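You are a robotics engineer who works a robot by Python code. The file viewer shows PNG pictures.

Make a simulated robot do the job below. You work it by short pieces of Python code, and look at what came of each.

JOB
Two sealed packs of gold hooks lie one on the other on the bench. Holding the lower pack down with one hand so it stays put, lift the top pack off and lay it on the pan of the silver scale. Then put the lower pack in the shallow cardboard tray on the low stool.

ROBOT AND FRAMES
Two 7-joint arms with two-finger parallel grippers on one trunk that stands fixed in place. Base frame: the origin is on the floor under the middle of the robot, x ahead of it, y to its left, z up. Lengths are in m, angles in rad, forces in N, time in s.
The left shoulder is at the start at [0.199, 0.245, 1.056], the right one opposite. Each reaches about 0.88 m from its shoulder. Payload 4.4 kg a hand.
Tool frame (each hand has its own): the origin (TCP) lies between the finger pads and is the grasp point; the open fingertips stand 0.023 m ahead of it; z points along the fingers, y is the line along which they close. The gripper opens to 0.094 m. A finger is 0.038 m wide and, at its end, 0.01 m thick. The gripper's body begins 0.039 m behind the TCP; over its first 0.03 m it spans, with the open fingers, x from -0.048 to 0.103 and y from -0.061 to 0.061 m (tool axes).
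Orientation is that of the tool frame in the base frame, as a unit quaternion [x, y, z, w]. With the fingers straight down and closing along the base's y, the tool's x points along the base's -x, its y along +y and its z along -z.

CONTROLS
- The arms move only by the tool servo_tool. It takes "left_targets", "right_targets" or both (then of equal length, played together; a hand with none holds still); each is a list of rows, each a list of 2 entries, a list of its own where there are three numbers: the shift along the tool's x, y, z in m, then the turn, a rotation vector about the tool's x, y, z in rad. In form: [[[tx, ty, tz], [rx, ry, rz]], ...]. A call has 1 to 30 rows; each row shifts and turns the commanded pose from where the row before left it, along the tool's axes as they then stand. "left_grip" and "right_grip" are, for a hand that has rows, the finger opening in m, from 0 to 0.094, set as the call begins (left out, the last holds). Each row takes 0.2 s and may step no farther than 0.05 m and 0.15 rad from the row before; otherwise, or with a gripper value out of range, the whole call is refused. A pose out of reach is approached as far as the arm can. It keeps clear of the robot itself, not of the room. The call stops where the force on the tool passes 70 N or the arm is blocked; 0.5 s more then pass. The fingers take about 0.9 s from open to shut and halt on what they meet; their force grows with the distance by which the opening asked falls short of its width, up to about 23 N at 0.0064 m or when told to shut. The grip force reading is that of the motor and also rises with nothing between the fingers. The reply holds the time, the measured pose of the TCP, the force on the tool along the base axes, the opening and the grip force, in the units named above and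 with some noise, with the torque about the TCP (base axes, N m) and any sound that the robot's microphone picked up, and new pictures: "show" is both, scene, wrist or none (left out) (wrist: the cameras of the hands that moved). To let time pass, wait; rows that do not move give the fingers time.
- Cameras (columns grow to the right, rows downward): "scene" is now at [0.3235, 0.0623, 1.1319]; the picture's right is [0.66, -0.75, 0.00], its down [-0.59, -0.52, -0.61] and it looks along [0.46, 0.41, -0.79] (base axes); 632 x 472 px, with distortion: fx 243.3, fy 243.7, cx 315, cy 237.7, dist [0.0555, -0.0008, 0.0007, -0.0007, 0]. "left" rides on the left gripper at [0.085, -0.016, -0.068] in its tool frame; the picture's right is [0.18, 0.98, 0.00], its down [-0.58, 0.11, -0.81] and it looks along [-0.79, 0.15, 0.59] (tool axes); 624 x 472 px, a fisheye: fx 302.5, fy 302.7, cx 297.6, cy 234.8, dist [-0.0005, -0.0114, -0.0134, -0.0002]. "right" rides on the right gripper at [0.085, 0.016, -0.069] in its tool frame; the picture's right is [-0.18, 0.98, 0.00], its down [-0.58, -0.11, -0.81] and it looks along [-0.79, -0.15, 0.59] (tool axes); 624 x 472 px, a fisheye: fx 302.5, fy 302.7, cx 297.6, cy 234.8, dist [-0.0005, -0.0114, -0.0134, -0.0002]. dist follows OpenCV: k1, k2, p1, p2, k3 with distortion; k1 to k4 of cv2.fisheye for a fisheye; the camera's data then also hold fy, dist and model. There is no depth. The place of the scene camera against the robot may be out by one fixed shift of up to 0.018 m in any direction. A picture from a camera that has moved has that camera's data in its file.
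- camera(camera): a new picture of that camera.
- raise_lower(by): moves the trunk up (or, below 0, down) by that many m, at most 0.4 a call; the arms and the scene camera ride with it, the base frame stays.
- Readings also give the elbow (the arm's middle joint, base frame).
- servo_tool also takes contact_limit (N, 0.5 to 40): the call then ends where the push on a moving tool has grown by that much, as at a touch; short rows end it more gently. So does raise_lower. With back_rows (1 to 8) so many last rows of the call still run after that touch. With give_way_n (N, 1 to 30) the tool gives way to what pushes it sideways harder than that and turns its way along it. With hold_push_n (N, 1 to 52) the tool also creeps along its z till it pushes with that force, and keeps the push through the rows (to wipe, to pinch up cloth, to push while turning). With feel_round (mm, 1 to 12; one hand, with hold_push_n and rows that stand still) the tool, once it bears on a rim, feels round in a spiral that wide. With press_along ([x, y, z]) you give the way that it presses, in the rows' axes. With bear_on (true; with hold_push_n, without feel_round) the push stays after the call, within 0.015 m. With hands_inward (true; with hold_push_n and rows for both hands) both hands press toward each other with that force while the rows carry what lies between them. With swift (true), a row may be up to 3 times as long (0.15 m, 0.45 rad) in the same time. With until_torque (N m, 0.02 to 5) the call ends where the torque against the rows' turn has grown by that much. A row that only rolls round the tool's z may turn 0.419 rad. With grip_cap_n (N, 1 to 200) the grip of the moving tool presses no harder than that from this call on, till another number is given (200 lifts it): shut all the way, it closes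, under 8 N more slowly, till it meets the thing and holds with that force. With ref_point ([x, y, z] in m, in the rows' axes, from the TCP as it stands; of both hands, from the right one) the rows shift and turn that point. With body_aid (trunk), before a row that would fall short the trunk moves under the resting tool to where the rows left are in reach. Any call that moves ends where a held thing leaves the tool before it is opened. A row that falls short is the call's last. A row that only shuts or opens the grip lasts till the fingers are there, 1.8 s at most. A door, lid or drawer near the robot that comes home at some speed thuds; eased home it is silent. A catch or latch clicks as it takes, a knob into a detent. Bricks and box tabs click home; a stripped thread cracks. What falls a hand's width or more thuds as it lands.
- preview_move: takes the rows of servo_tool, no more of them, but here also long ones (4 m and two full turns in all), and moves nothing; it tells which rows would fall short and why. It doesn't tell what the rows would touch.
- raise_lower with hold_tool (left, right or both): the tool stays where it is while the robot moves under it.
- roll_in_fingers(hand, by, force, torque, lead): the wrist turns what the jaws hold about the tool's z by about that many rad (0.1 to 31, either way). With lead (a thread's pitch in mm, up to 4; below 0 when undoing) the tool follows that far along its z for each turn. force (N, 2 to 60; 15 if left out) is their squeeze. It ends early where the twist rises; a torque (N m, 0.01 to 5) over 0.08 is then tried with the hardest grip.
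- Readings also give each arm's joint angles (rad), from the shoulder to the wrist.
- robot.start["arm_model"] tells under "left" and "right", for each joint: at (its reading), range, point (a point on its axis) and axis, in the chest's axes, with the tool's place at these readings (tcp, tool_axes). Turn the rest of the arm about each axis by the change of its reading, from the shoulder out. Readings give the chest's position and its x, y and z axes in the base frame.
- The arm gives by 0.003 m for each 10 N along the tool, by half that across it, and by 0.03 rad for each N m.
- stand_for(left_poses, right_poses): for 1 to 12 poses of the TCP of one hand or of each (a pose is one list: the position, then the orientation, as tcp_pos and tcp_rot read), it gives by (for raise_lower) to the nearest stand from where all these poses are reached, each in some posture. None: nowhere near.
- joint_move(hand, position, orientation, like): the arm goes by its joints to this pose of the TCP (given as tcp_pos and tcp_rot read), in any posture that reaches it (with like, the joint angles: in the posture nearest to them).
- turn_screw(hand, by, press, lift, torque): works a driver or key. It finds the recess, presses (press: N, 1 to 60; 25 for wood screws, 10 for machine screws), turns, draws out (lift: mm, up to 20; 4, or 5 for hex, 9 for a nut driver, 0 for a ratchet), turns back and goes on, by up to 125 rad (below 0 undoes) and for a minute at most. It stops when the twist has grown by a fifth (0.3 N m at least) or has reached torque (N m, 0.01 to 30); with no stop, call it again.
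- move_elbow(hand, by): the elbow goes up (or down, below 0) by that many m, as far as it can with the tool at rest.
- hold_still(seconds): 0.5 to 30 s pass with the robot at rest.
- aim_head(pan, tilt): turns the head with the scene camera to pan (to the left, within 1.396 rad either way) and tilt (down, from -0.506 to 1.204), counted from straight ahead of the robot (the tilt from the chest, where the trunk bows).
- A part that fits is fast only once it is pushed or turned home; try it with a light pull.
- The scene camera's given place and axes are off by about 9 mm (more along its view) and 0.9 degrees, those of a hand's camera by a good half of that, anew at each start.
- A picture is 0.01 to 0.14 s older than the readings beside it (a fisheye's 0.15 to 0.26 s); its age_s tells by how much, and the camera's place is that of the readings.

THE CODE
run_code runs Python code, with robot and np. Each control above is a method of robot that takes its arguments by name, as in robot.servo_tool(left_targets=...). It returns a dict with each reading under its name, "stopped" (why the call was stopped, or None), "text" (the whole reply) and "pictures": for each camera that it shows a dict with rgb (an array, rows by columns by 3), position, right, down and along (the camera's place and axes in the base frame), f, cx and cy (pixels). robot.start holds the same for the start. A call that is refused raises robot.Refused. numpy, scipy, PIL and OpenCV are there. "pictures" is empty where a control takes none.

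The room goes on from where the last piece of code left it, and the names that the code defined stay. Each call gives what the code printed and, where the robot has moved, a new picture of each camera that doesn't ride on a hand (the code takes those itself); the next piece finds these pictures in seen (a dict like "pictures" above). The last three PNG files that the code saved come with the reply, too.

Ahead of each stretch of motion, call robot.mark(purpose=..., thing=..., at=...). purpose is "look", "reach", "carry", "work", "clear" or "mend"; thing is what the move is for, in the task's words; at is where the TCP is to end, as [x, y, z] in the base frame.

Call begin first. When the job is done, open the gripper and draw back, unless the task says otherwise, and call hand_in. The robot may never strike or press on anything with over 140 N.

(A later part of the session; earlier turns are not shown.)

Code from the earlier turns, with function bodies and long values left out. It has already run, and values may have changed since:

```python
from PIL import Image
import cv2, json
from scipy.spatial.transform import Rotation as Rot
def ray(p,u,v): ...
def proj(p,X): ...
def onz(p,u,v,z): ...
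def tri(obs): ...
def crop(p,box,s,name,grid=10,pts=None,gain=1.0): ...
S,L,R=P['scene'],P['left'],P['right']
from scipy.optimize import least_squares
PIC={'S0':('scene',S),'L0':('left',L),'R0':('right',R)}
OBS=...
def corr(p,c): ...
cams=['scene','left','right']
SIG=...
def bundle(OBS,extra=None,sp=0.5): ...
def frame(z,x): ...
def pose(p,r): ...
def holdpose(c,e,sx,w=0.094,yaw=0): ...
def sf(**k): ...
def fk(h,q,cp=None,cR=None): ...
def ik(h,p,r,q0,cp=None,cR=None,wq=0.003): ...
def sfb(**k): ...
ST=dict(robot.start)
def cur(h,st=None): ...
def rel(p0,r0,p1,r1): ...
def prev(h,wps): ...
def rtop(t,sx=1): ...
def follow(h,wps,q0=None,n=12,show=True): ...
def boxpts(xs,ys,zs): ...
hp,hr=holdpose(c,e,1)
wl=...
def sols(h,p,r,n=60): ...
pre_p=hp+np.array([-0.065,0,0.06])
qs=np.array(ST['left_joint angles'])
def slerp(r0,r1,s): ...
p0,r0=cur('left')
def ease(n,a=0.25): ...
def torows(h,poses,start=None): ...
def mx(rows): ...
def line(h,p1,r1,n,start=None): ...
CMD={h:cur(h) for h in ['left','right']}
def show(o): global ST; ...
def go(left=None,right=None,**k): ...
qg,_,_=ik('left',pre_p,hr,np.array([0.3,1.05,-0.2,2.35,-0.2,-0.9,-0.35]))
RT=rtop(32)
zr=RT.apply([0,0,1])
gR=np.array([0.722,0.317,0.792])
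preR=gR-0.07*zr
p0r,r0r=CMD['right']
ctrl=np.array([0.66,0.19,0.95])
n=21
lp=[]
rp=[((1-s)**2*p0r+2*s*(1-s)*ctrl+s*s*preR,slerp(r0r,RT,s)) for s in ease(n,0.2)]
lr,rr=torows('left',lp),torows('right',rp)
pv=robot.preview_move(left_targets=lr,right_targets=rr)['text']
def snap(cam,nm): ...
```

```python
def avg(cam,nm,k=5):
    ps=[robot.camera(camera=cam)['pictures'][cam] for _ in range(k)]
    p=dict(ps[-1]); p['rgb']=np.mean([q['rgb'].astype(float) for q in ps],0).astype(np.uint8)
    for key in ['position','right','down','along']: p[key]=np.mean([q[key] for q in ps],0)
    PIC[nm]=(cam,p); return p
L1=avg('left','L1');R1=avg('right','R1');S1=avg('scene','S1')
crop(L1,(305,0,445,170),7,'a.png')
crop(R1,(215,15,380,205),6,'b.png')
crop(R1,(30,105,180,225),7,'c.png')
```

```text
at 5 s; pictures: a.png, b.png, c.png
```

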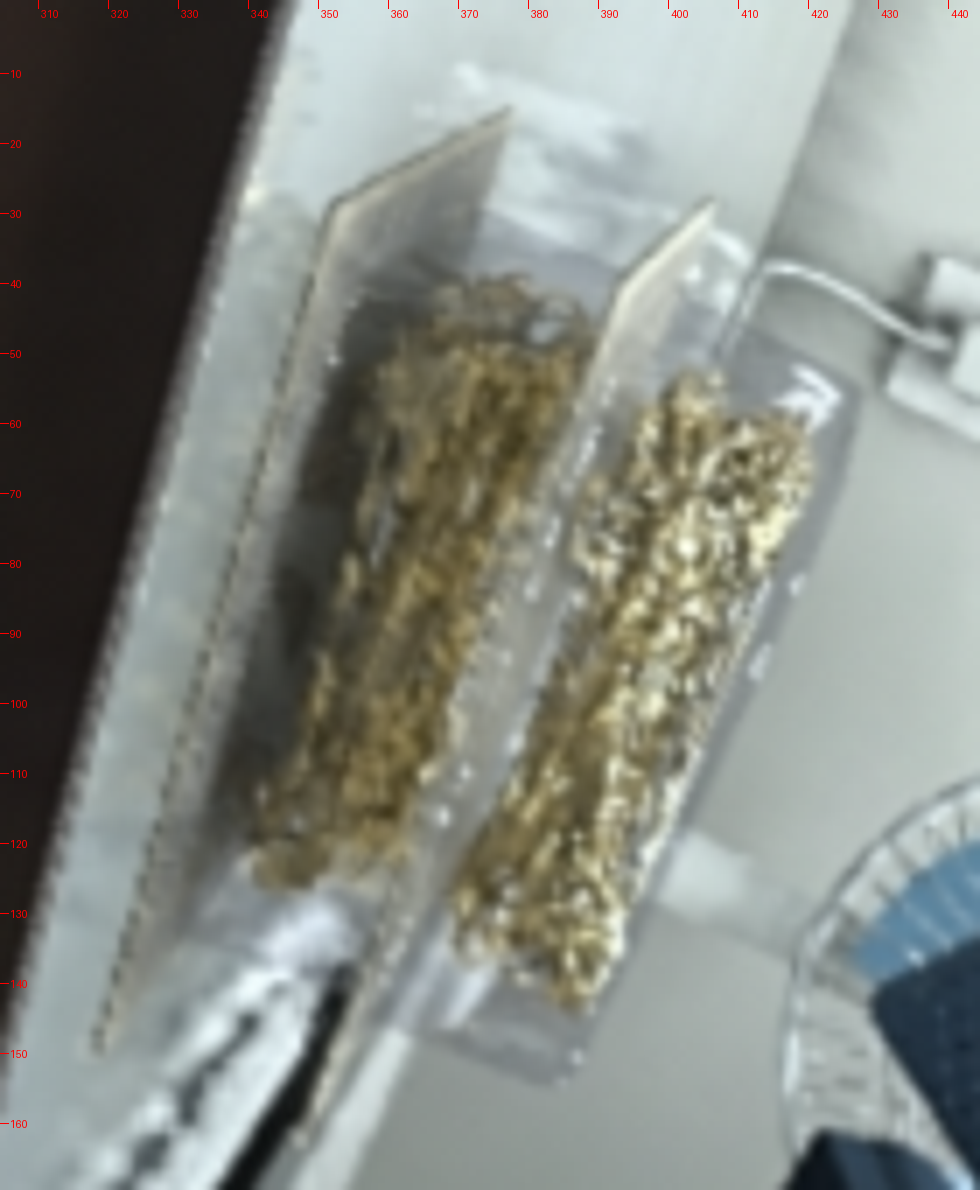

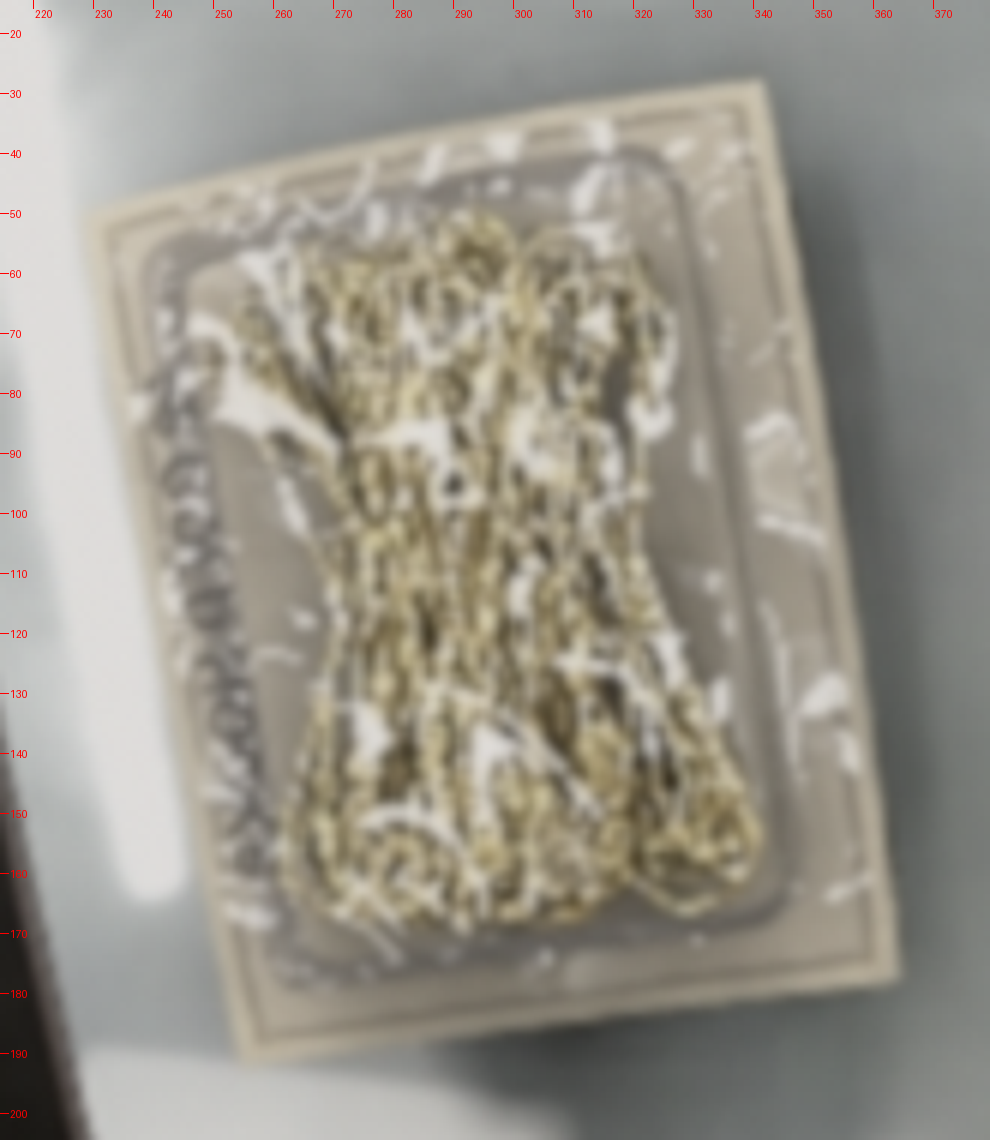

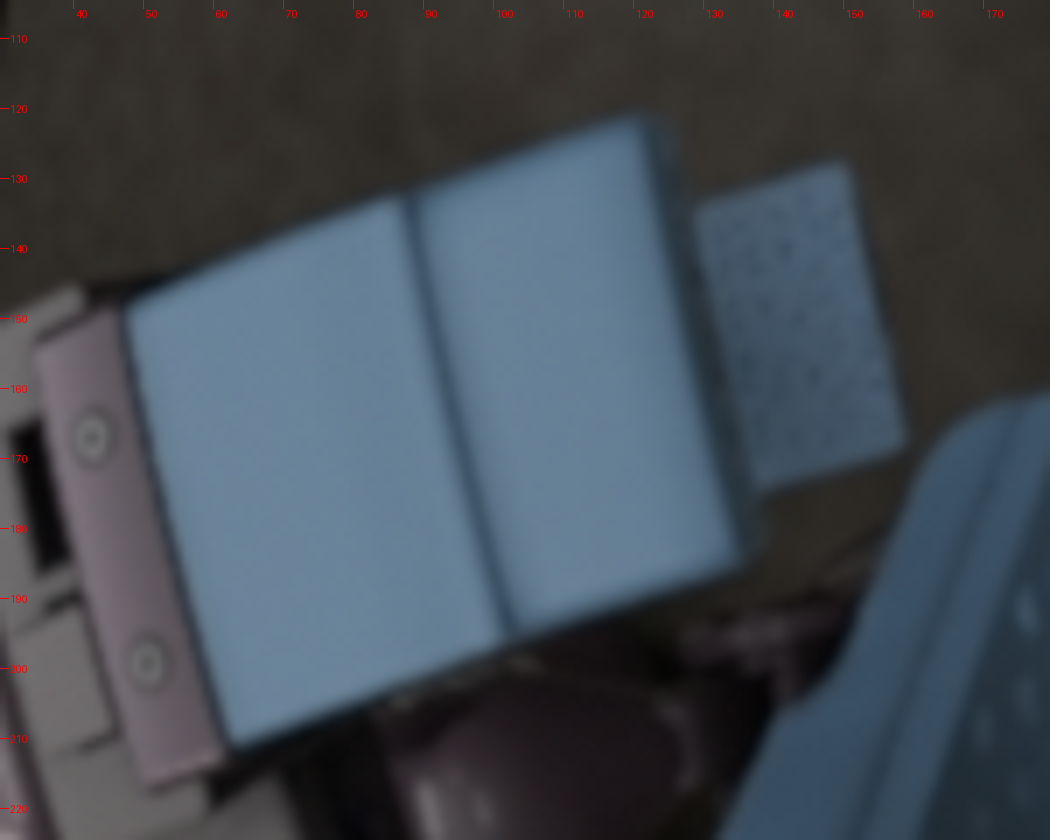

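```python
crop(L1,(375,110,505,240),8,'a.png',gain=1.5)
crop(L1,(120,110,220,220),8,'b.png',gain=1.3)
im=Image.new('RGB',(1260,900))
crop(R1,(140,145,230,235),7,'t1.png',gain=2);crop(R1,(380,110,470,235),7,'t2.png',gain=1.5)
im.paste(Image.open('t1.png'),(0,0));im.paste(Image.open('t2.png'),(630,0));im.save('c.png')
import os
for f in ['a.png','b.png','c.png']: Image.open(f).copy().save(f)
POSE1={h:cur(h) for h in ['left','right']}
o=robot.camera(camera='left'); print(o['text'])
```

```text
taken
at 5 s; pictures: a.png, b.png, c.png
```

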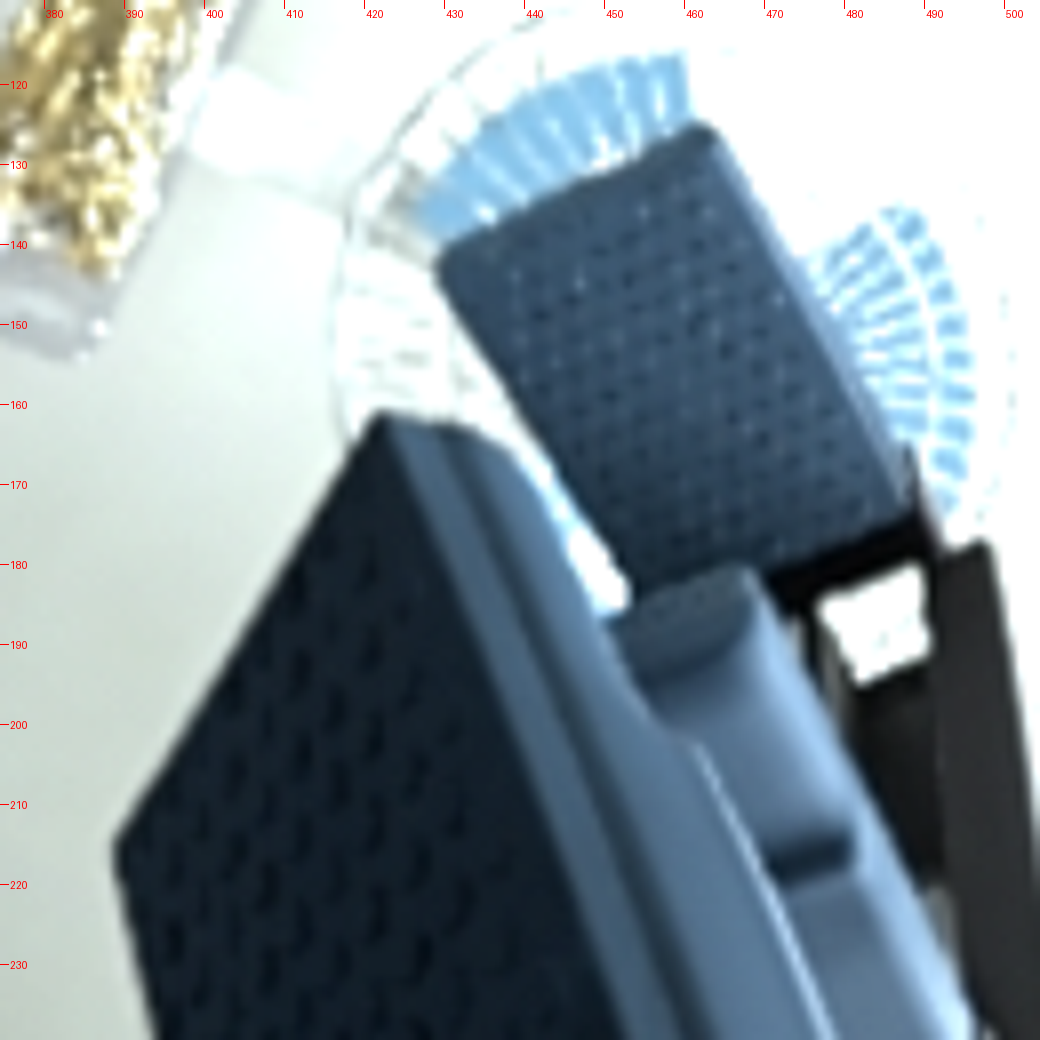

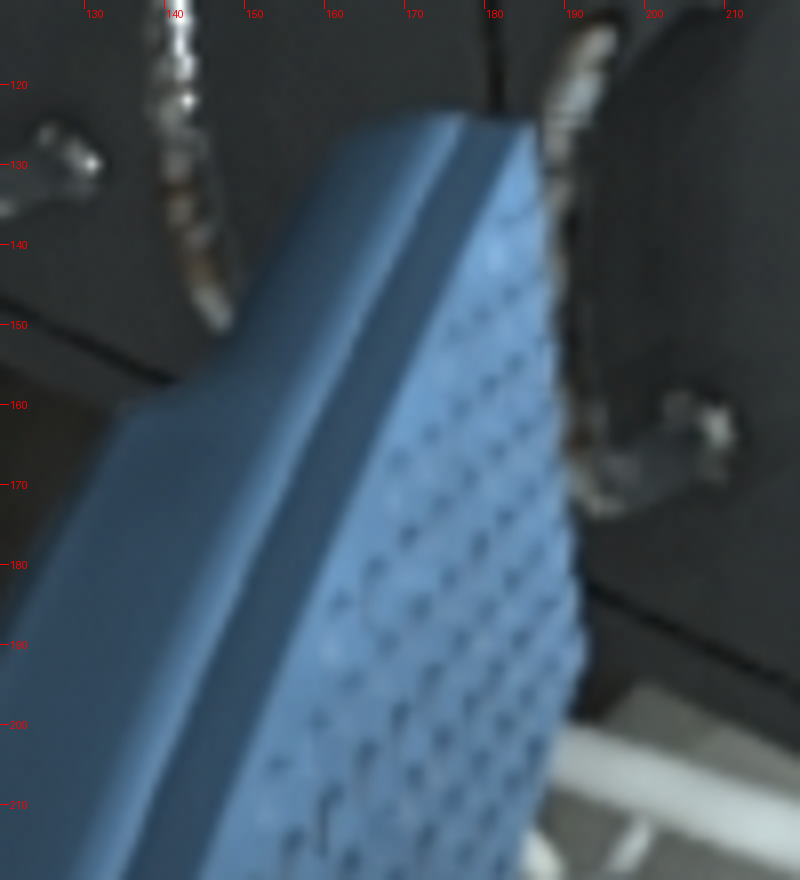

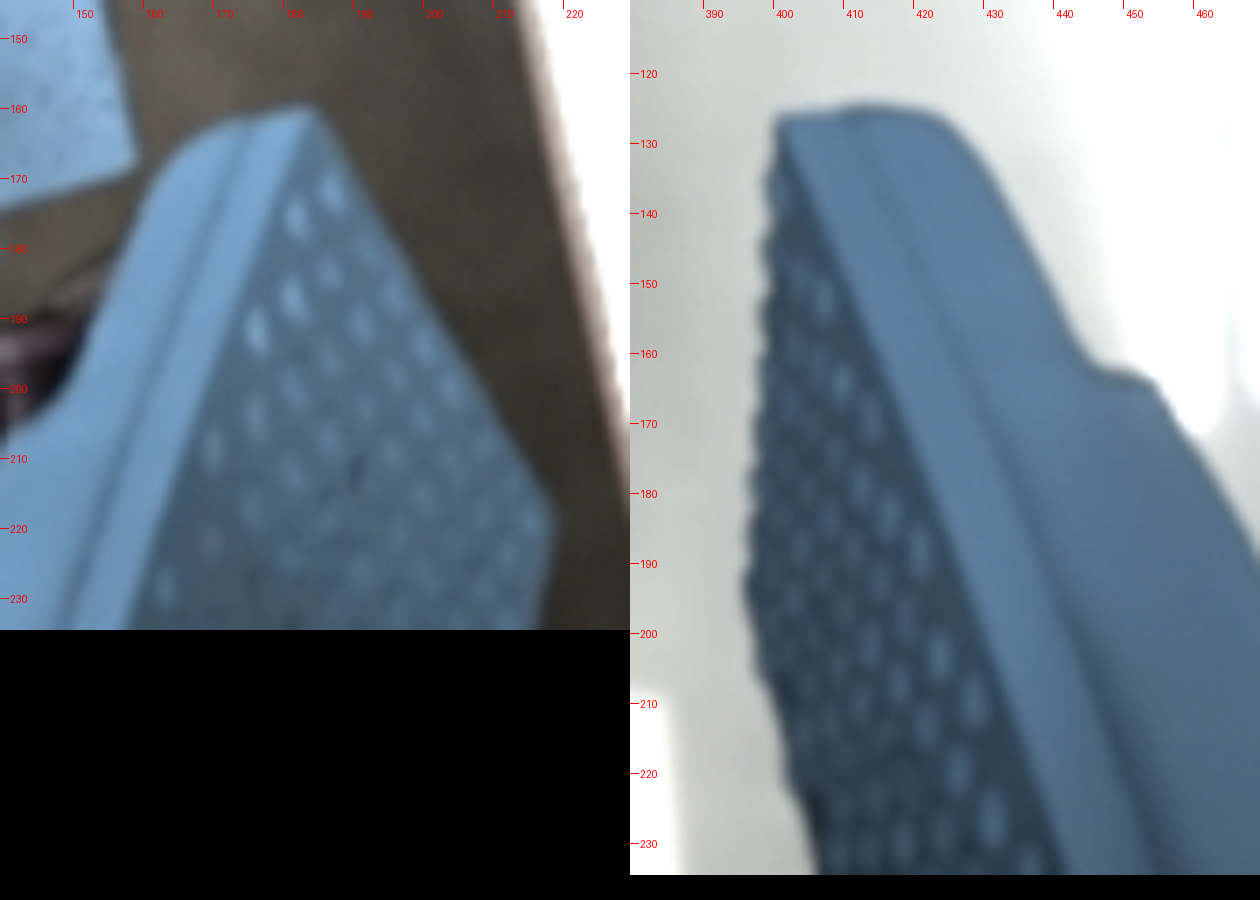

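```python
def camB(p): return np.stack([p['right'],p['down'],p['along']],1)
NOM={}
for h,p in (('left',L),('right',R)):
    p_,r_=cur(h,robot.start); NOM[h]=(r_.inv().apply(p['position']-p_),r_.as_matrix().T@camB(p)); print(NOM[h])
def toolof(n):
    h,p=PIC[n]; Rm=camB(p)@NOM[h][1].T
    return p['position']-Rm@NOM[h][0],Rot.from_matrix(Rm)
print(toolof('L1')[0],toolof('R1')[0],POSE1)
def tp(n,loc): p_,r_=toolof(n); return p_+r_.apply(loc)
hw=0.0185
FING=[('L1',tp('L1',[hw,.047,.023]),422,160.7),('L1',tp('L1',[-hw,.047,.023]),388.5,215.5),
('L1',tp('L1',[hw,-.047,.023]),186.3,124.7),('L1',tp('L1',[-hw,-.047,.023]),193,190.5),
('R1',tp('R1',[hw,.04,.023]),400.5,126),('R1',tp('R1',[-hw,.04,.023]),395.7,193),
('R1',tp('R1',[hw,-.04,.023]),184.5,159.5),('R1',tp('R1',[-hw,-.04,.023]),219,218),
('R1',tp('L1',[hw,-.047,.023]),150.3,127.3),('R1',tp('L1',[-hw,-.047,.023]),159.3,167.7),
('L1',tp('R1',[hw,.04,.023]),461.5,124.5),('L1',tp('R1',[-hw,.04,.023]),428,141.5)]
for n,Xf,u,v in FING: print(n,np.round(proj(PIC[n][1],Xf)-[u,v],1))
OBS['tNL']+=[('L1',392.5,40),('R1',228.3,50.3)]
OBS['tNR']+=[('L1',347.3,163),('R1',254,192)]
OBS['lNL']+=[('L1',352,29)]
OBS['lNR']+=[('L1',318.3,150.3)]
OBS['tFL']=[('L0',209,229),('L1',406.3,28),('R1',341.7,27.5)]
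OBS['tFR']=[('S0',371,173.7),('R1',364.5,178.3)]
OBS['lFL']=[('L0',212.5,218.3),('L1',377.3,14.7)]
def extra(C,X,Q): return np.concatenate([(proj(Q[n],Xf)-[u,v])/1.2 for n,Xf,u,v in FING])
C,X,Q=bundle(OBS,extra)
for n,Xf,u,v in FING: print(n,np.round(proj(Q[n],Xf)-[u,v],1))
```

```text
(array([ 0.0862, -0.0166, -0.0675]), array([[ 1.834e-01, -5.820e-01, -7.922e-01],
       [ 9.830e-01,  1.090e-01,  1.476e-01],
       [ 5.000e-04, -8.058e-01,  5.922e-01]]))
(array([ 0.08286023,  0.0143    , -0.06996586]), array([[-0.18469683, -0.58321124, -0.79111542],
       [ 0.9828    , -0.1082    , -0.1497    ],
       [ 0.0017694 , -0.80503519,  0.59308342]]))
[0.58113363 0.31727793 0.76448393] [0.72399304 0.2826285  0.84918577] {'left': (array([0.5845, 0.3174, 0.7635]), Rotation.from_matrix(array([[-1.62300812e-03,  4.20872104e-01,  9.07118536e-01],
                            [ 9.99995000e-01,  3.14501573e-03,  3.30001650e-04],
                            [-2.71401357e-03,  9.07114536e-01, -4.20875104e-01]]))), 'right': (array([0.7217, 0.2803, 0.8486]), Rotation.from_matrix(array([[ 0.00699138,  0.999968  , -0.00388766],
                            [ 0.84945325, -0.00388766,  0.52764957],
                            [ 0.52761757, -0.00699138, -0.84945325]])))}
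L1 [-3.4  9.9]
L1 [-3.6  9.1]
L1 [-2.5 10.9]
L1 [-2.5 10.9]
R1 [-1.6 -0.1]
R1 [-0.7  1. ]
R1 [10.4 -2.9]
R1 [ 7.3 -3.6]
R1 [0.1 5.4]
R1 [-0.2  3.9]
L1 [3.5 3.7]
L1 [2.1 3.4]
scene [ 0.0043  0.0122  0.0036  0.0016 -0.0075 -0.021 ]
left [-0.0009  0.005  -0.002   0.0035  0.0024 -0.0029]
right [ 0.0018 -0.002   0.0052 -0.0127  0.0005 -0.0085]
tNL [0.6847 0.3672 0.7627] [(-0.1, 0.2), (-0.0, 0.4), (-0.2, -0.0), (-0.0, -0.1), (-0.1, 0.0)]
tNR [0.685  0.2732 0.7637] [(-0.2, -0.1), (0.8, 0.2), (-0.2, -1.2), (-0.2, 1.4)]
lNL [0.6817 0.3652 0.7397] [(-0.2, 0.4), (-0.1, 0.1), (-0.1, 0.1), (0.1, -0.0)]
lNR [0.6874 0.27   0.7404] [(-0.0, 0.0), (0.2, 0.4), (-0.2, 0.0)]
c_NR [0.5229 0.6527 0.3148] [(-0.2, 0.0), (-0.1, 0.2), (-0.1, -0.1)]
c_NL [0.5087 0.7453 0.3185] [(0.1, -0.1), (0.0, -0.1)]
cross1 [0.5961 0.6563 0.317 ] [(0.2, 0.2), (0.0, 0.0), (0.2, -0.0)]
cross2 [0.5863 0.7585 0.3166] [(-0.4, 0.2), (-0.1, 0.5), (-0.1, -0.2)]
btn [0.7226 0.0617 0.7603] [(0.3, -0.1), (0.2, -0.3), (0.0, 0.0)]
blue [ 0.9461 -0.0673  0.7582] [(-0.0, -0.4), (-0.1, 0.5)]
pen [ 0.6695 -0.0233  0.7588] [(-0.0, -0.0), (0.0, 0.0)]
g [0.7248 0.0982 0.7591] [(-0.0, -0.3), (-0.0, 0.4)]
rimFR [0.6812 0.5407 0.3893] [(0.1, 0.1), (0.0, -0.1), (0.1, 0.1)]
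rimFL [0.6607 0.8775 0.3714] [(-0.9, 0.1), (-0.2, 0.7), (-0.4, -0.3)]
rimNL [0.4121 0.8533 0.3727] [(0.2, -0.2), (0.1, -0.2)]
rimNR [0.4365 0.519  0.3963] [(0.6, -0.6), (0.1, -0.7)]
tFL [0.7544 0.3683 0.7631] [(0.5, -0.5), (0.7, -0.4), (0.1, 0.6)]
tFR [0.7556 0.2745 0.7635] [(0.1, -0.0), (-0.0, -0.0)]
lFL [0.7567 0.369  0.7382] [(-0.1, -0.0), (0.0, -0.1)]
L1 [-4.6  0.9]
L1 [-3.8  0.6]
L1 [2.3 0.8]
L1 [0.5 1.3]
R1 [-0.4 -2.9]
R1 [-0.5  1. ]
R1 [ 1.9 -5.4]
R1 [ 1.  -4.4]
R1 [-3.8  1.2]
R1 [-4.2  0.3]
L1 [2.1 0.7]
L1 [1.2 0.3]
at 5 s; pictures: none, as the robot has not moved
```

```python
o=robot.hold_still(seconds=0.5);show(o)
for h in ['left','right']:
    p_,r_=cur(h)
    for i in range(3):
        p=robot.camera(camera=h)['pictures'][h]
        print(h,p['position'],np.round(r_.inv().apply(p['position']-p_),4),np.round(r_.inv().apply(p['along']),4),np.round(r_.inv().apply(p['right']),4))
print(PIC['L1'][1]['position'],PIC['R1'][1]['position'])
```

```text
time: 5.4
left_tcp_pos: [0.5846, 0.3174, 0.7634]
left_tcp_rot: [0.596, 0.597, 0.379, 0.38]
left_wrist_force: [0.3, -0.9, -0.2]
left_mean force: [-0.02, -0.22, -0.09]
left_wrist_torque: [0.03, -0.01, -0.03]
left_grip_width: 0.094
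left_finger_force: 0.0
left_joint angles: [0.442, 1.361, -0.483, 2.393, -0.337, -1.028, 0.026]
left_elbow: [0.26, 0.5979, 0.935]
right_tcp_pos: [0.7218, 0.2802, 0.8486]
right_tcp_rot: [0.681, 0.679, 0.192, -0.197]
right_wrist_force: [-0.3, 0.0, -0.9]
right_mean force: [0.27, 0.0, -0.03]
right_wrist_torque: [-0.01, -0.02, -0.03]
right_grip_width: 0.0799
right_finger_force: 0.0
right_joint angles: [1.962, 0.178, -1.07, 1.042, 1.382, -1.14, 2.763]
right_elbow: [0.5774, -0.1218, 0.9669]
trunk travel left (down, up): [-0.075, 0.313]
chest position: [0.1846, -0.0002, 1.0659]
chest axes: [[0.8032, 0.0, -0.5957], [0.0, 1.0, 0.0], [0.5957, 0.0, 0.8032]]
head pan, tilt: [0.726, 0.911]
left [0.5128 0.4034 0.7777] [ 0.086  -0.0173 -0.0711] [-0.7912  0.1488  0.5931] [0.1857 0.9826 0.0011]
left [0.5128 0.4034 0.7777] [ 0.086  -0.0173 -0.0711] [-0.7912  0.1488  0.5931] [0.1857 0.9826 0.0011]
left [0.5128 0.4034 0.7777] [ 0.086  -0.0173 -0.0711] [-0.7912  0.1488  0.5931] [0.1857 0.9826 0.0011]
right [0.739  0.3161 0.9521] [ 0.0853  0.0164 -0.069 ] [-0.7925 -0.1485  0.5914] [-1.849e-01  9.828e-01 -8.000e-04]
right [0.739  0.3161 0.9521] [ 0.0853  0.0164 -0.069 ] [-0.7925 -0.1485  0.5914] [-1.849e-01  9.828e-01 -8.000e-04]
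right [0.739  0.3161 0.9521] [ 0.0853  0.0164 -0.069 ] [-0.7925 -0.1485  0.5914] [-1.849e-01  9.828e-01 -8.000e-04]
[0.5128 0.4034 0.7778] [0.739  0.3162 0.9522]
at 5 s; pictures: scene
```

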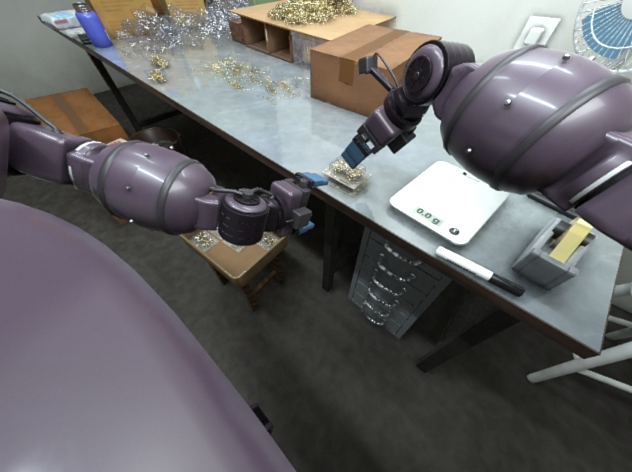

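```python
NOM={'left':(np.array([0.085,-0.016,-0.068]),NOM['left'][1]),'right':(np.array([0.085,0.016,-0.069]),NOM['right'][1])}
FOBS=[('L1','L1',1,.047,422,160.7),('L1','L1',-1,.047,388.5,215.5),('L1','L1',1,-.047,186.3,124.7),('L1','L1',-1,-.047,193,190.5),
('R1','R1',1,.04,400.5,126),('R1','R1',-1,.04,395.7,193),('R1','R1',1,-.04,184.5,159.5),('R1','R1',-1,-.04,219,218),
('R1','L1',1,-.047,150.3,127.3),('R1','L1',-1,-.047,159.3,167.7),('L1','R1',1,.04,461.5,124.5),('L1','R1',-1,.04,428,141.5)]
def bundle2(OBS,FOBS,sp=0.5,verbose=True):
    names=list(OBS)
    X0=[tri([(PIC[n][1],u,v) for n,u,v in OBS[k]])[0] for k in names]
    def unpack(x):
        return {c:x[6*i:6*i+6] for i,c in enumerate(cams)},{'left':x[18:21],'right':x[21:24],'hw':0.0185+x[24],'gap':x[25]},dict(zip(names,x[26:].reshape(-1,3)))
    def fpt(T,m,sx,y): return tp(m,np.array([sx*T['hw'],y+np.sign(y)*T['gap'],.023])+T[PIC[m][0]])
    def res(x):
        C,T,X=unpack(x); Q={n:corr(p,C[c]) for n,(c,p) in PIC.items()}
        r=[C[c]/SIG[c] for c in cams]+[x[18:24]/.002,x[24:26]/.001]
        for k in names:
            for n,u,v in OBS[k]: r.append((proj(Q[n],X[k])-[u,v])/sp)
        for n,m,sx,y,u,v in FOBS: r.append((proj(Q[n],fpt(T,m,sx,y))-[u,v])/0.8)
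        return np.concatenate(r)
    s=least_squares(res,np.concatenate([np.zeros(26),np.ravel(X0)]),x_scale=0.01,loss='soft_l1',f_scale=2)
    C,T,X=unpack(s.x); Q={n:corr(p,C[c]) for n,(c,p) in PIC.items()}
    for c in cams: print(c,np.round(C[c],4))
    print({k:np.round(v,4) for k,v in T.items()})
    for k in names: print(k,np.round(X[k],4),[tuple(np.round(proj(Q[n],X[k])-[u,v],1).tolist()) for n,u,v in OBS[k]])
    for n,m,sx,y,u,v in FOBS: print(n,m,np.round(fpt(T,m,sx,y),4),np.round(proj(Q[n],fpt(T,m,sx,y))-[u,v],1))
    return C,T,X,Q
C,T,X,Q=bundle2(OBS,FOBS)
for h,n in (('left','L1'),('right','R1')): print(h,'true tcp',tp(n,T[h]),'read',cur(h)[0])
```

```text
scene [ 0.0023  0.0121  0.0019  0.0041 -0.0043 -0.0161]
left [ 0.001   0.0036 -0.0033 -0.0036 -0.0006 -0.0007]
right [ 0.0039  0.0007  0.0016 -0.0077 -0.0076 -0.0032]
{'left': array([-0.0005,  0.0029,  0.0011]), 'right': array([ 0.0001,  0.0021, -0.0007]), 'hw': np.float64(0.0187), 'gap': np.float64(0.002)}
tNL [0.6857 0.3679 0.7642] [(-0.3, 0.3), (0.1, -0.2), (-0.1, 0.3), (0.0, 0.0), (0.1, 0.0)]
tNR [0.6856 0.273  0.7654] [(-0.2, -0.1), (0.6, -0.1), (-0.1, -0.4), (0.0, 0.5)]
lNL [0.6833 0.3659 0.741 ] [(-0.3, 0.4), (-0.2, -0.3), (0.0, 0.5), (0.1, -0.0)]
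lNR [0.6884 0.2702 0.7417] [(-0.1, 0.0), (0.1, 0.2), (-0.1, 0.0)]
c_NR [0.5255 0.6538 0.3183] [(-0.3, -0.0), (-0.0, -0.0), (-0.2, 0.2)]
c_NL [0.5121 0.7462 0.3224] [(0.2, -0.2), (0.1, -0.2)]
cross1 [0.5989 0.6574 0.3196] [(0.1, 0.2), (0.0, -0.2), (0.1, 0.3)]
cross2 [0.5895 0.7594 0.3198] [(-0.4, 0.2), (-0.1, 0.3), (-0.1, -0.0)]
btn [0.7226 0.0609 0.7612] [(0.3, -0.1), (0.1, -0.3), (0.0, 0.1)]
blue [ 0.9481 -0.0713  0.7579] [(-0.0, -0.0), (-0.0, 0.0)]
pen [ 0.6691 -0.0243  0.7591] [(-0.0, -0.0), (0.0, 0.1)]
g [0.7249 0.0975 0.7601] [(-0.1, -0.3), (-0.0, 0.4)]
rimFR [0.6838 0.5419 0.3907] [(0.1, 0.1), (0.0, -0.4), (0.1, 0.4)]
rimFL [0.6652 0.8791 0.3735] [(-0.8, 0.1), (-0.2, 0.7), (-0.4, -0.3)]
rimNL [0.4156 0.8527 0.3781] [(0.2, -0.2), (0.1, -0.2)]
rimNR [0.4388 0.5208 0.3987] [(0.7, -0.7), (0.1, -0.8)]
tFL [0.7565 0.3683 0.7644] [(0.5, -0.2), (0.5, -0.4), (0.0, 0.7)]
tFR [0.7568 0.2733 0.7654] [(0.5, -0.0), (-0.1, -0.1)]
lFL [0.7578 0.3692 0.7397] [(-0.1, -0.0), (0.0, -0.1)]
L1 L1 [0.6252 0.3369 0.8005] [-0.5  0.3]
L1 L1 [0.6252 0.2994 0.8006] [ 0.1 -0.5]
L1 L1 [0.5836 0.3365 0.7116] [ 0.6 -0.2]
L1 L1 [0.5836 0.299  0.7118] [-0.6  0. ]
R1 R1 [0.7665 0.308  0.8396] [-0.1 -0.3]
R1 R1 [0.7663 0.2761 0.8199] [0.6 2.3]
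R1 R1 [0.6824 0.3082 0.8402] [ 0.1 -0.8]
R1 R1 [0.6822 0.2763 0.8204] [-0.6 -1.7]
R1 L1 [0.5836 0.3365 0.7116] [-0.4  0.6]
R1 L1 [0.5836 0.299  0.7118] [-0.7 -0.4]
L1 R1 [0.7665 0.308  0.8396] [-0.3  1.3]
L1 R1 [0.7663 0.2761 0.8199] [-1.2  0.9]
left true tcp [0.58356617 0.31795284 0.76587758] read [0.5846 0.3174 0.7634]
right true tcp [0.72443538 0.28002643 0.84958236] read [0.7218 0.2802 0.8486]
at 5 s; pictures: none, as the robot has not moved
```

```python
for z in [0.766,0.776,0.786]:
    print(z,[np.round(onz(Q['R1'],u,v,z)[:2],4).tolist() for u,v in [(238.5,62),(259,172),(329,55),(346.5,160),(285,45),(300,176)]])
def blister(cx,cy,yaw,z0,z1,a,b,rr=0.005):
    pts=[]
    for z in (z0,z1):
        for sx,sy,a0 in ((1,1,0),(-1,1,90),(-1,-1,180),(1,-1,270)):
            for t in np.radians(a0+np.array([0,30,60,90])):
                q=np.array([sx*(a-rr)+rr*np.cos(t),sy*(b-rr)+rr*np.sin(t),0])
                pts.append(Rot.from_euler('z',yaw).apply(q)+[cx,cy,z])
    return pts
ct=np.mean([X[k] for k in ['tNL','tNR','tFL','tFR']],0); cl=(X['lNR']+X['lFL'])/2; print(ct,cl)
bp=blister(ct[0],ct[1],0.003,0.765,0.787,0.025,0.038)+blister(cl[0],cl[1],0.048,0.7415,0.7635,0.025,0.038)
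crop(Q['L1'],(305,0,445,170),7,'a.png',pts=bp)
crop(Q['R1'],(215,15,380,205),6,'b.png',pts=bp[:32])
```

```text
0.766 [[0.6914, 0.3579], [0.6917, 0.286], [0.746, 0.3514], [0.747, 0.286], [0.7213, 0.3623], [0.7171, 0.2796]]
0.776 [[0.6942, 0.3555], [0.6945, 0.2875], [0.7458, 0.3494], [0.7467, 0.2875], [0.7225, 0.3597], [0.7185, 0.2815]]
0.786 [[0.6969, 0.3532], [0.6972, 0.2891], [0.7456, 0.3474], [0.7465, 0.289], [0.7236, 0.3571], [0.7199, 0.2834]]
[0.72112918 0.32064042 0.76484986] [0.72307814 0.3197197  0.74071759]
at 5 s; pictures: a.png, b.png
```

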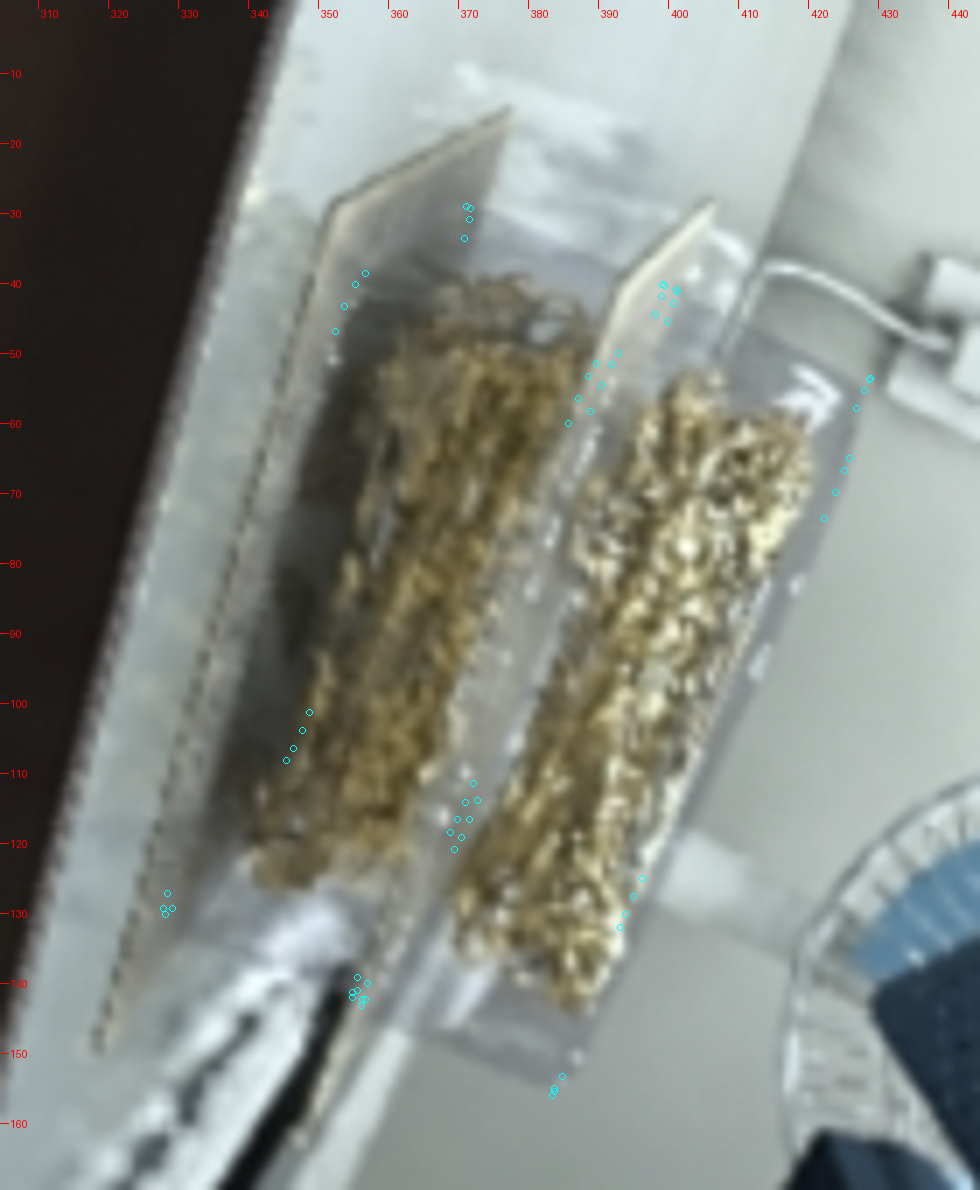

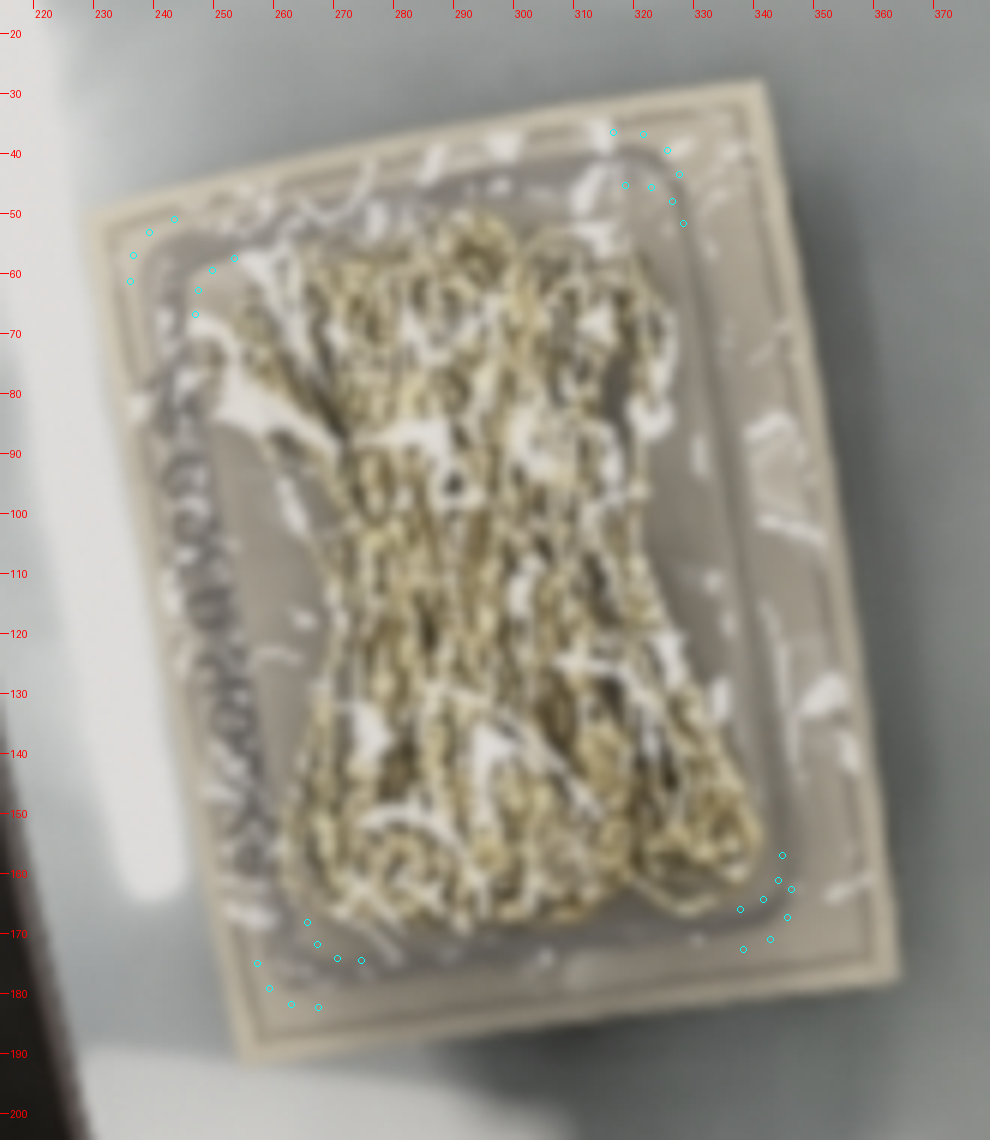

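```python
tip_now=np.array([0.6252,0.3181,0.8005])
loc=np.array([0,0.049,0.023])
pc,rc=CMD['left']
tipc=pc+rc.apply(loc); dL=tipc-tip_now; print('cmd minus seen',dL)
rH=Rot.from_euler('z',np.radians(2.8))*hr
tip_end=np.array([0.6905,0.3185,0.7465]); ctl=np.array([0.645,0.317,0.753])
lp=[]
for s in ease(9,0.35):
    t_=(1-s)**2*tip_now+2*s*(1-s)*ctl+s*s*tip_end; r_=slerp(rc,rH,min(1,s*1.5))
    lp.append((t_+dL-r_.apply(loc),r_)); print(np.round(t_,4))
print(robot.preview_move(left_targets=torows('left',lp))['text'])
robot.mark(purpose='reach',thing='lower pack',at=lp[-1][0].tolist())
o=go(lp)
L2=avg('left','L2',3);R2=avg('right','R2',3)
Q['L2']=corr(L2,C['left']);Q['R2']=corr(R2,C['right'])
tips=[tp('L2',np.array([sx*T['hw'],0.049,.023])+T['left']) for sx in (1,-1)]; print(tips)
cs=[X[k] for k in ['tNL','tNR','tFL','tFR','lNL','lNR']]
crop(Q['L2'],(300,40,560,280),4,'a.png',pts=tips+cs)
crop(Q['R2'],(140,15,380,225),5,'b.png',pts=tips+cs)
```

```text
cmd minus seen [ 6.45236523e-04 -1.00000000e-04 -1.68738443e-03]
[0.6267 0.318  0.7971]
[0.6311 0.3178 0.7882]
[0.6382 0.3177 0.7773]
[0.6467 0.3176 0.7675]
[0.6564 0.3177 0.7595]
[0.6672 0.3179 0.7533]
[0.6785 0.3181 0.7491]
[0.6872 0.3184 0.747 ]
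[0.6905 0.3185 0.7465]
every row is in reach
time: 7.6
left_tcp_pos: [0.6502, 0.3161, 0.7104]
left_tcp_rot: [0.583, 0.61, 0.388, 0.372]
left_wrist_force: [0.2, -0.5, -0.4]
left_wrist_torque: [-0.01, 0.01, 0.01]
left_grip_width: 0.094
left_finger_force: 0.1
left_joint angles: [0.611, 1.18, -0.567, 2.138, -0.333, -0.953, -0.051]
left_elbow: [0.286, 0.5639, 0.8704]
right_tcp_pos: [0.7219, 0.2801, 0.8486]
right_tcp_rot: [0.681, 0.679, 0.192, -0.197]
right_wrist_force: [0.5, -1.2, 0.5]
right_wrist_torque: [-0.01, -0.03, 0.03]
right_grip_width: 0.0799
right_finger_force: 0.0
right_joint angles: [1.962, 0.178, -1.07, 1.044, 1.381, -1.141, 2.763]
right_elbow: [0.5774, -0.1218, 0.9669]
left joints allow a turn about the tool's z of: [4.014, -3.491]
trunk travel left (down, up): [-0.075, 0.313]
chest position: [0.1846, -0.0002, 1.0659]
chest axes: [[0.8032, 0.0, -0.5958], [0.0, 1.0, 0.0], [0.5958, 0.0, 0.8032]]
head pan, tilt: [0.726, 0.911]
left off [ 0.0006 -0.0003  0.0003] [-0.001 -0.    -0.005]
[array([0.69139105, 0.33489503, 0.74557004]), array([0.69300772, 0.29743611, 0.74569929])]
at 8 s; pictures: scene, a.png, b.png
```

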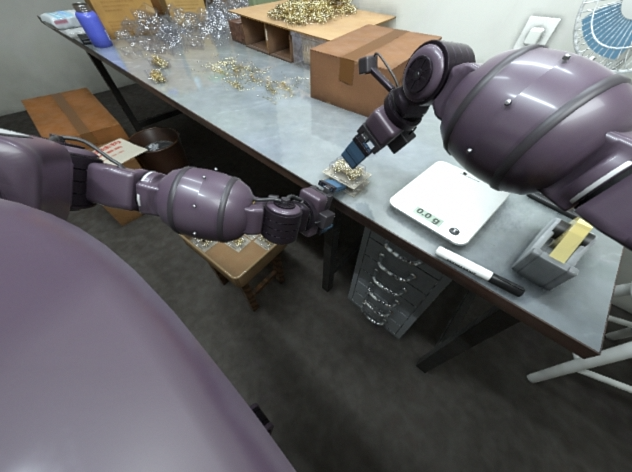

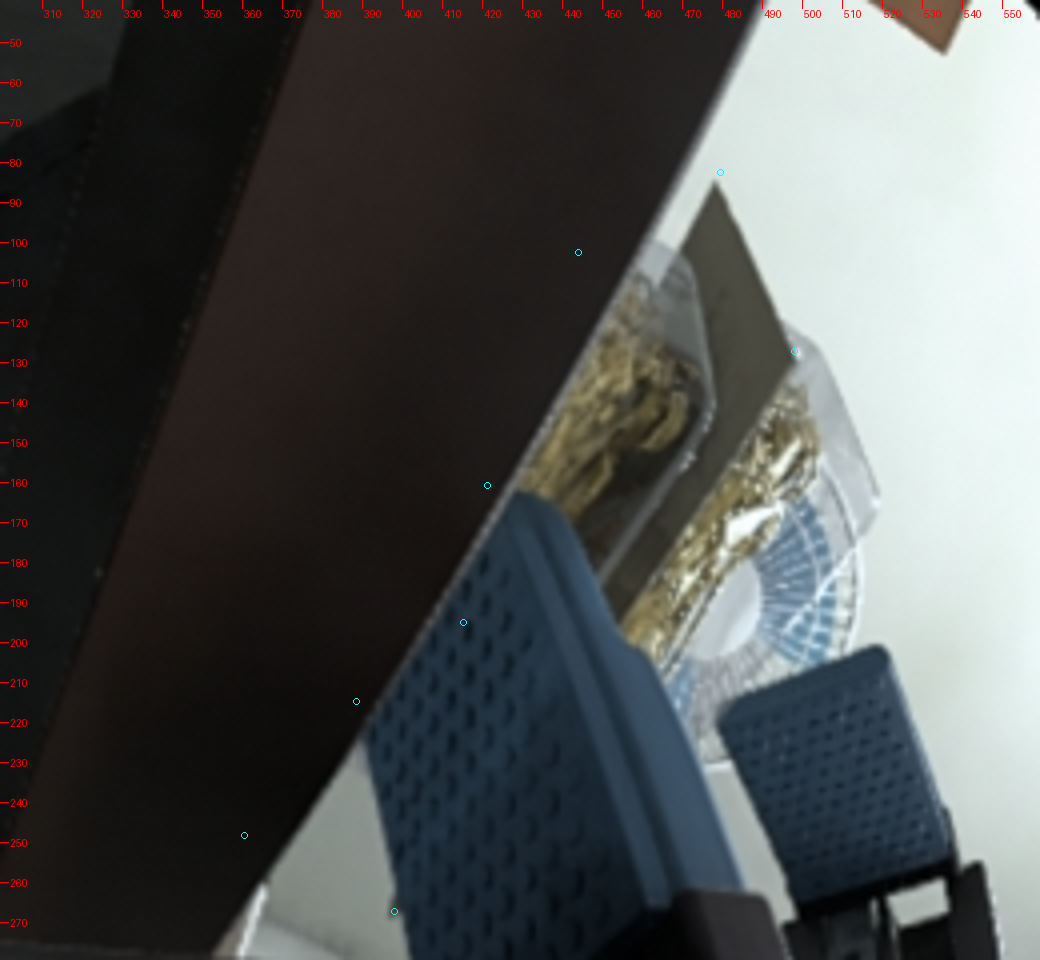

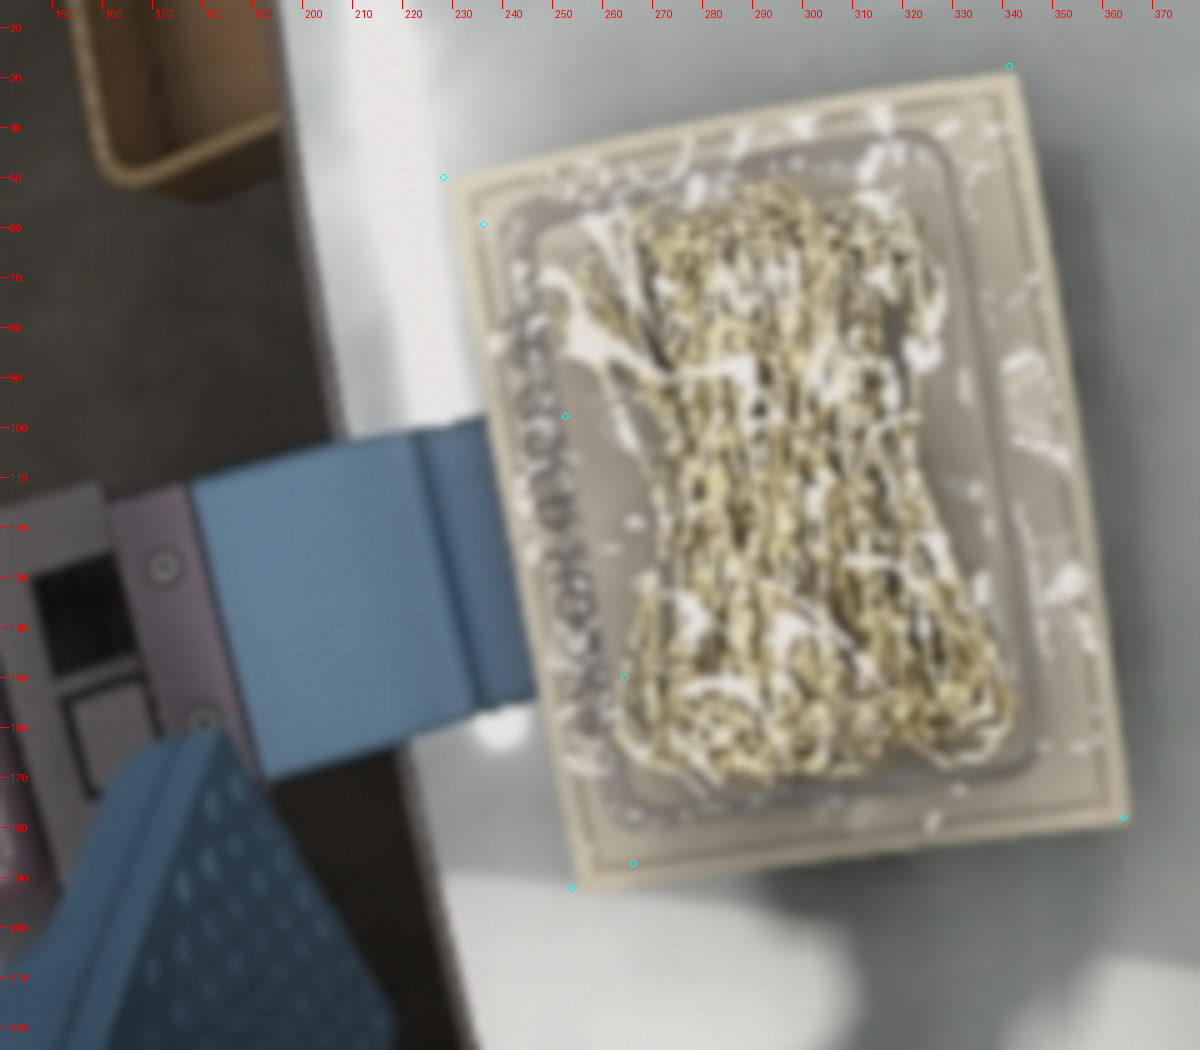

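```python
def shift(a,b,box):
    g=lambda p:cv2.cvtColor(p['rgb'],cv2.COLOR_RGB2GRAY)[box[1]:box[3],box[0]:box[2]].astype(np.float32)
    return np.round(cv2.phaseCorrelate(g(a),g(b))[0],2)
print('pack px',shift(R1,R2,(245,45,345,175)),'background px',shift(R1,R2,(140,0,215,70)))
pc,rc=CMD['left']
down_t=rc.inv().apply([0,0,-1.]).tolist()
robot.mark(purpose='work',thing='lower pack (hold it down)',at=(pc+[-0.0008,0,-0.005]).tolist())
rows=[[rc.inv().apply([-0.0008,0,-0.001]).tolist(),[0,0,0]]]+[[[0,0,0],[0,0,0]]]*4
o=robot.servo_tool(left_targets=rows,hold_push_n=6,press_along=down_t,bear_on=True);show(o)
R3=avg('right','R3',3);Q['R3']=corr(R3,C['right'])
print('pack px',shift(R2,R3,(245,45,345,175)))
crop(Q['R3'],(140,15,380,225),5,'b.png',pts=cs)
```

```text
pack px [1.33 1.74] background px [0.8  0.04]
time: 8.7
left_tcp_pos: [0.6496, 0.3161, 0.7081]
left_tcp_rot: [0.582, 0.607, 0.391, 0.374]
left_wrist_force: [1.4, -0.4, 6.1]
left_mean force: [1.21, -0.45, 5.12]
left_still pressing with: 6
left_wrist_torque: [0.03, -0.19, -0.05]
left_grip_width: 0.094
left_finger_force: 0.1
left_joint angles: [0.607, 1.173, -0.565, 2.131, -0.353, -0.946, -0.045]
left_elbow: [0.2871, 0.5647, 0.8648]
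right_tcp_pos: [0.7215, 0.28, 0.8482]
right_tcp_rot: [0.681, 0.679, 0.192, -0.197]
right_wrist_force: [0.6, -0.8, -0.8]
right_mean force: [-0.39, -0.19, 0.13]
right_wrist_torque: [0.01, 0.05, 0.01]
right_grip_width: 0.0799
right_finger_force: 0.0
right_joint angles: [1.962, 0.178, -1.07, 1.042, 1.382, -1.14, 2.761]
right_elbow: [0.5769, -0.1197, 0.9668]
left joints allow a turn about the tool's z of: [4.014, -3.491]
trunk travel left (down, up): [-0.075, 0.313]
chest position: [0.1842, -0.0004, 1.066]
chest axes: [[0.8035, 0.0001, -0.5953], [0.0, 1.0, 0.0002], [0.5953, -0.0002, 0.8035]]
head pan, tilt: [0.726, 0.911]
pack px [0.12 0.12]
at 9 s; pictures: scene, b.png
```

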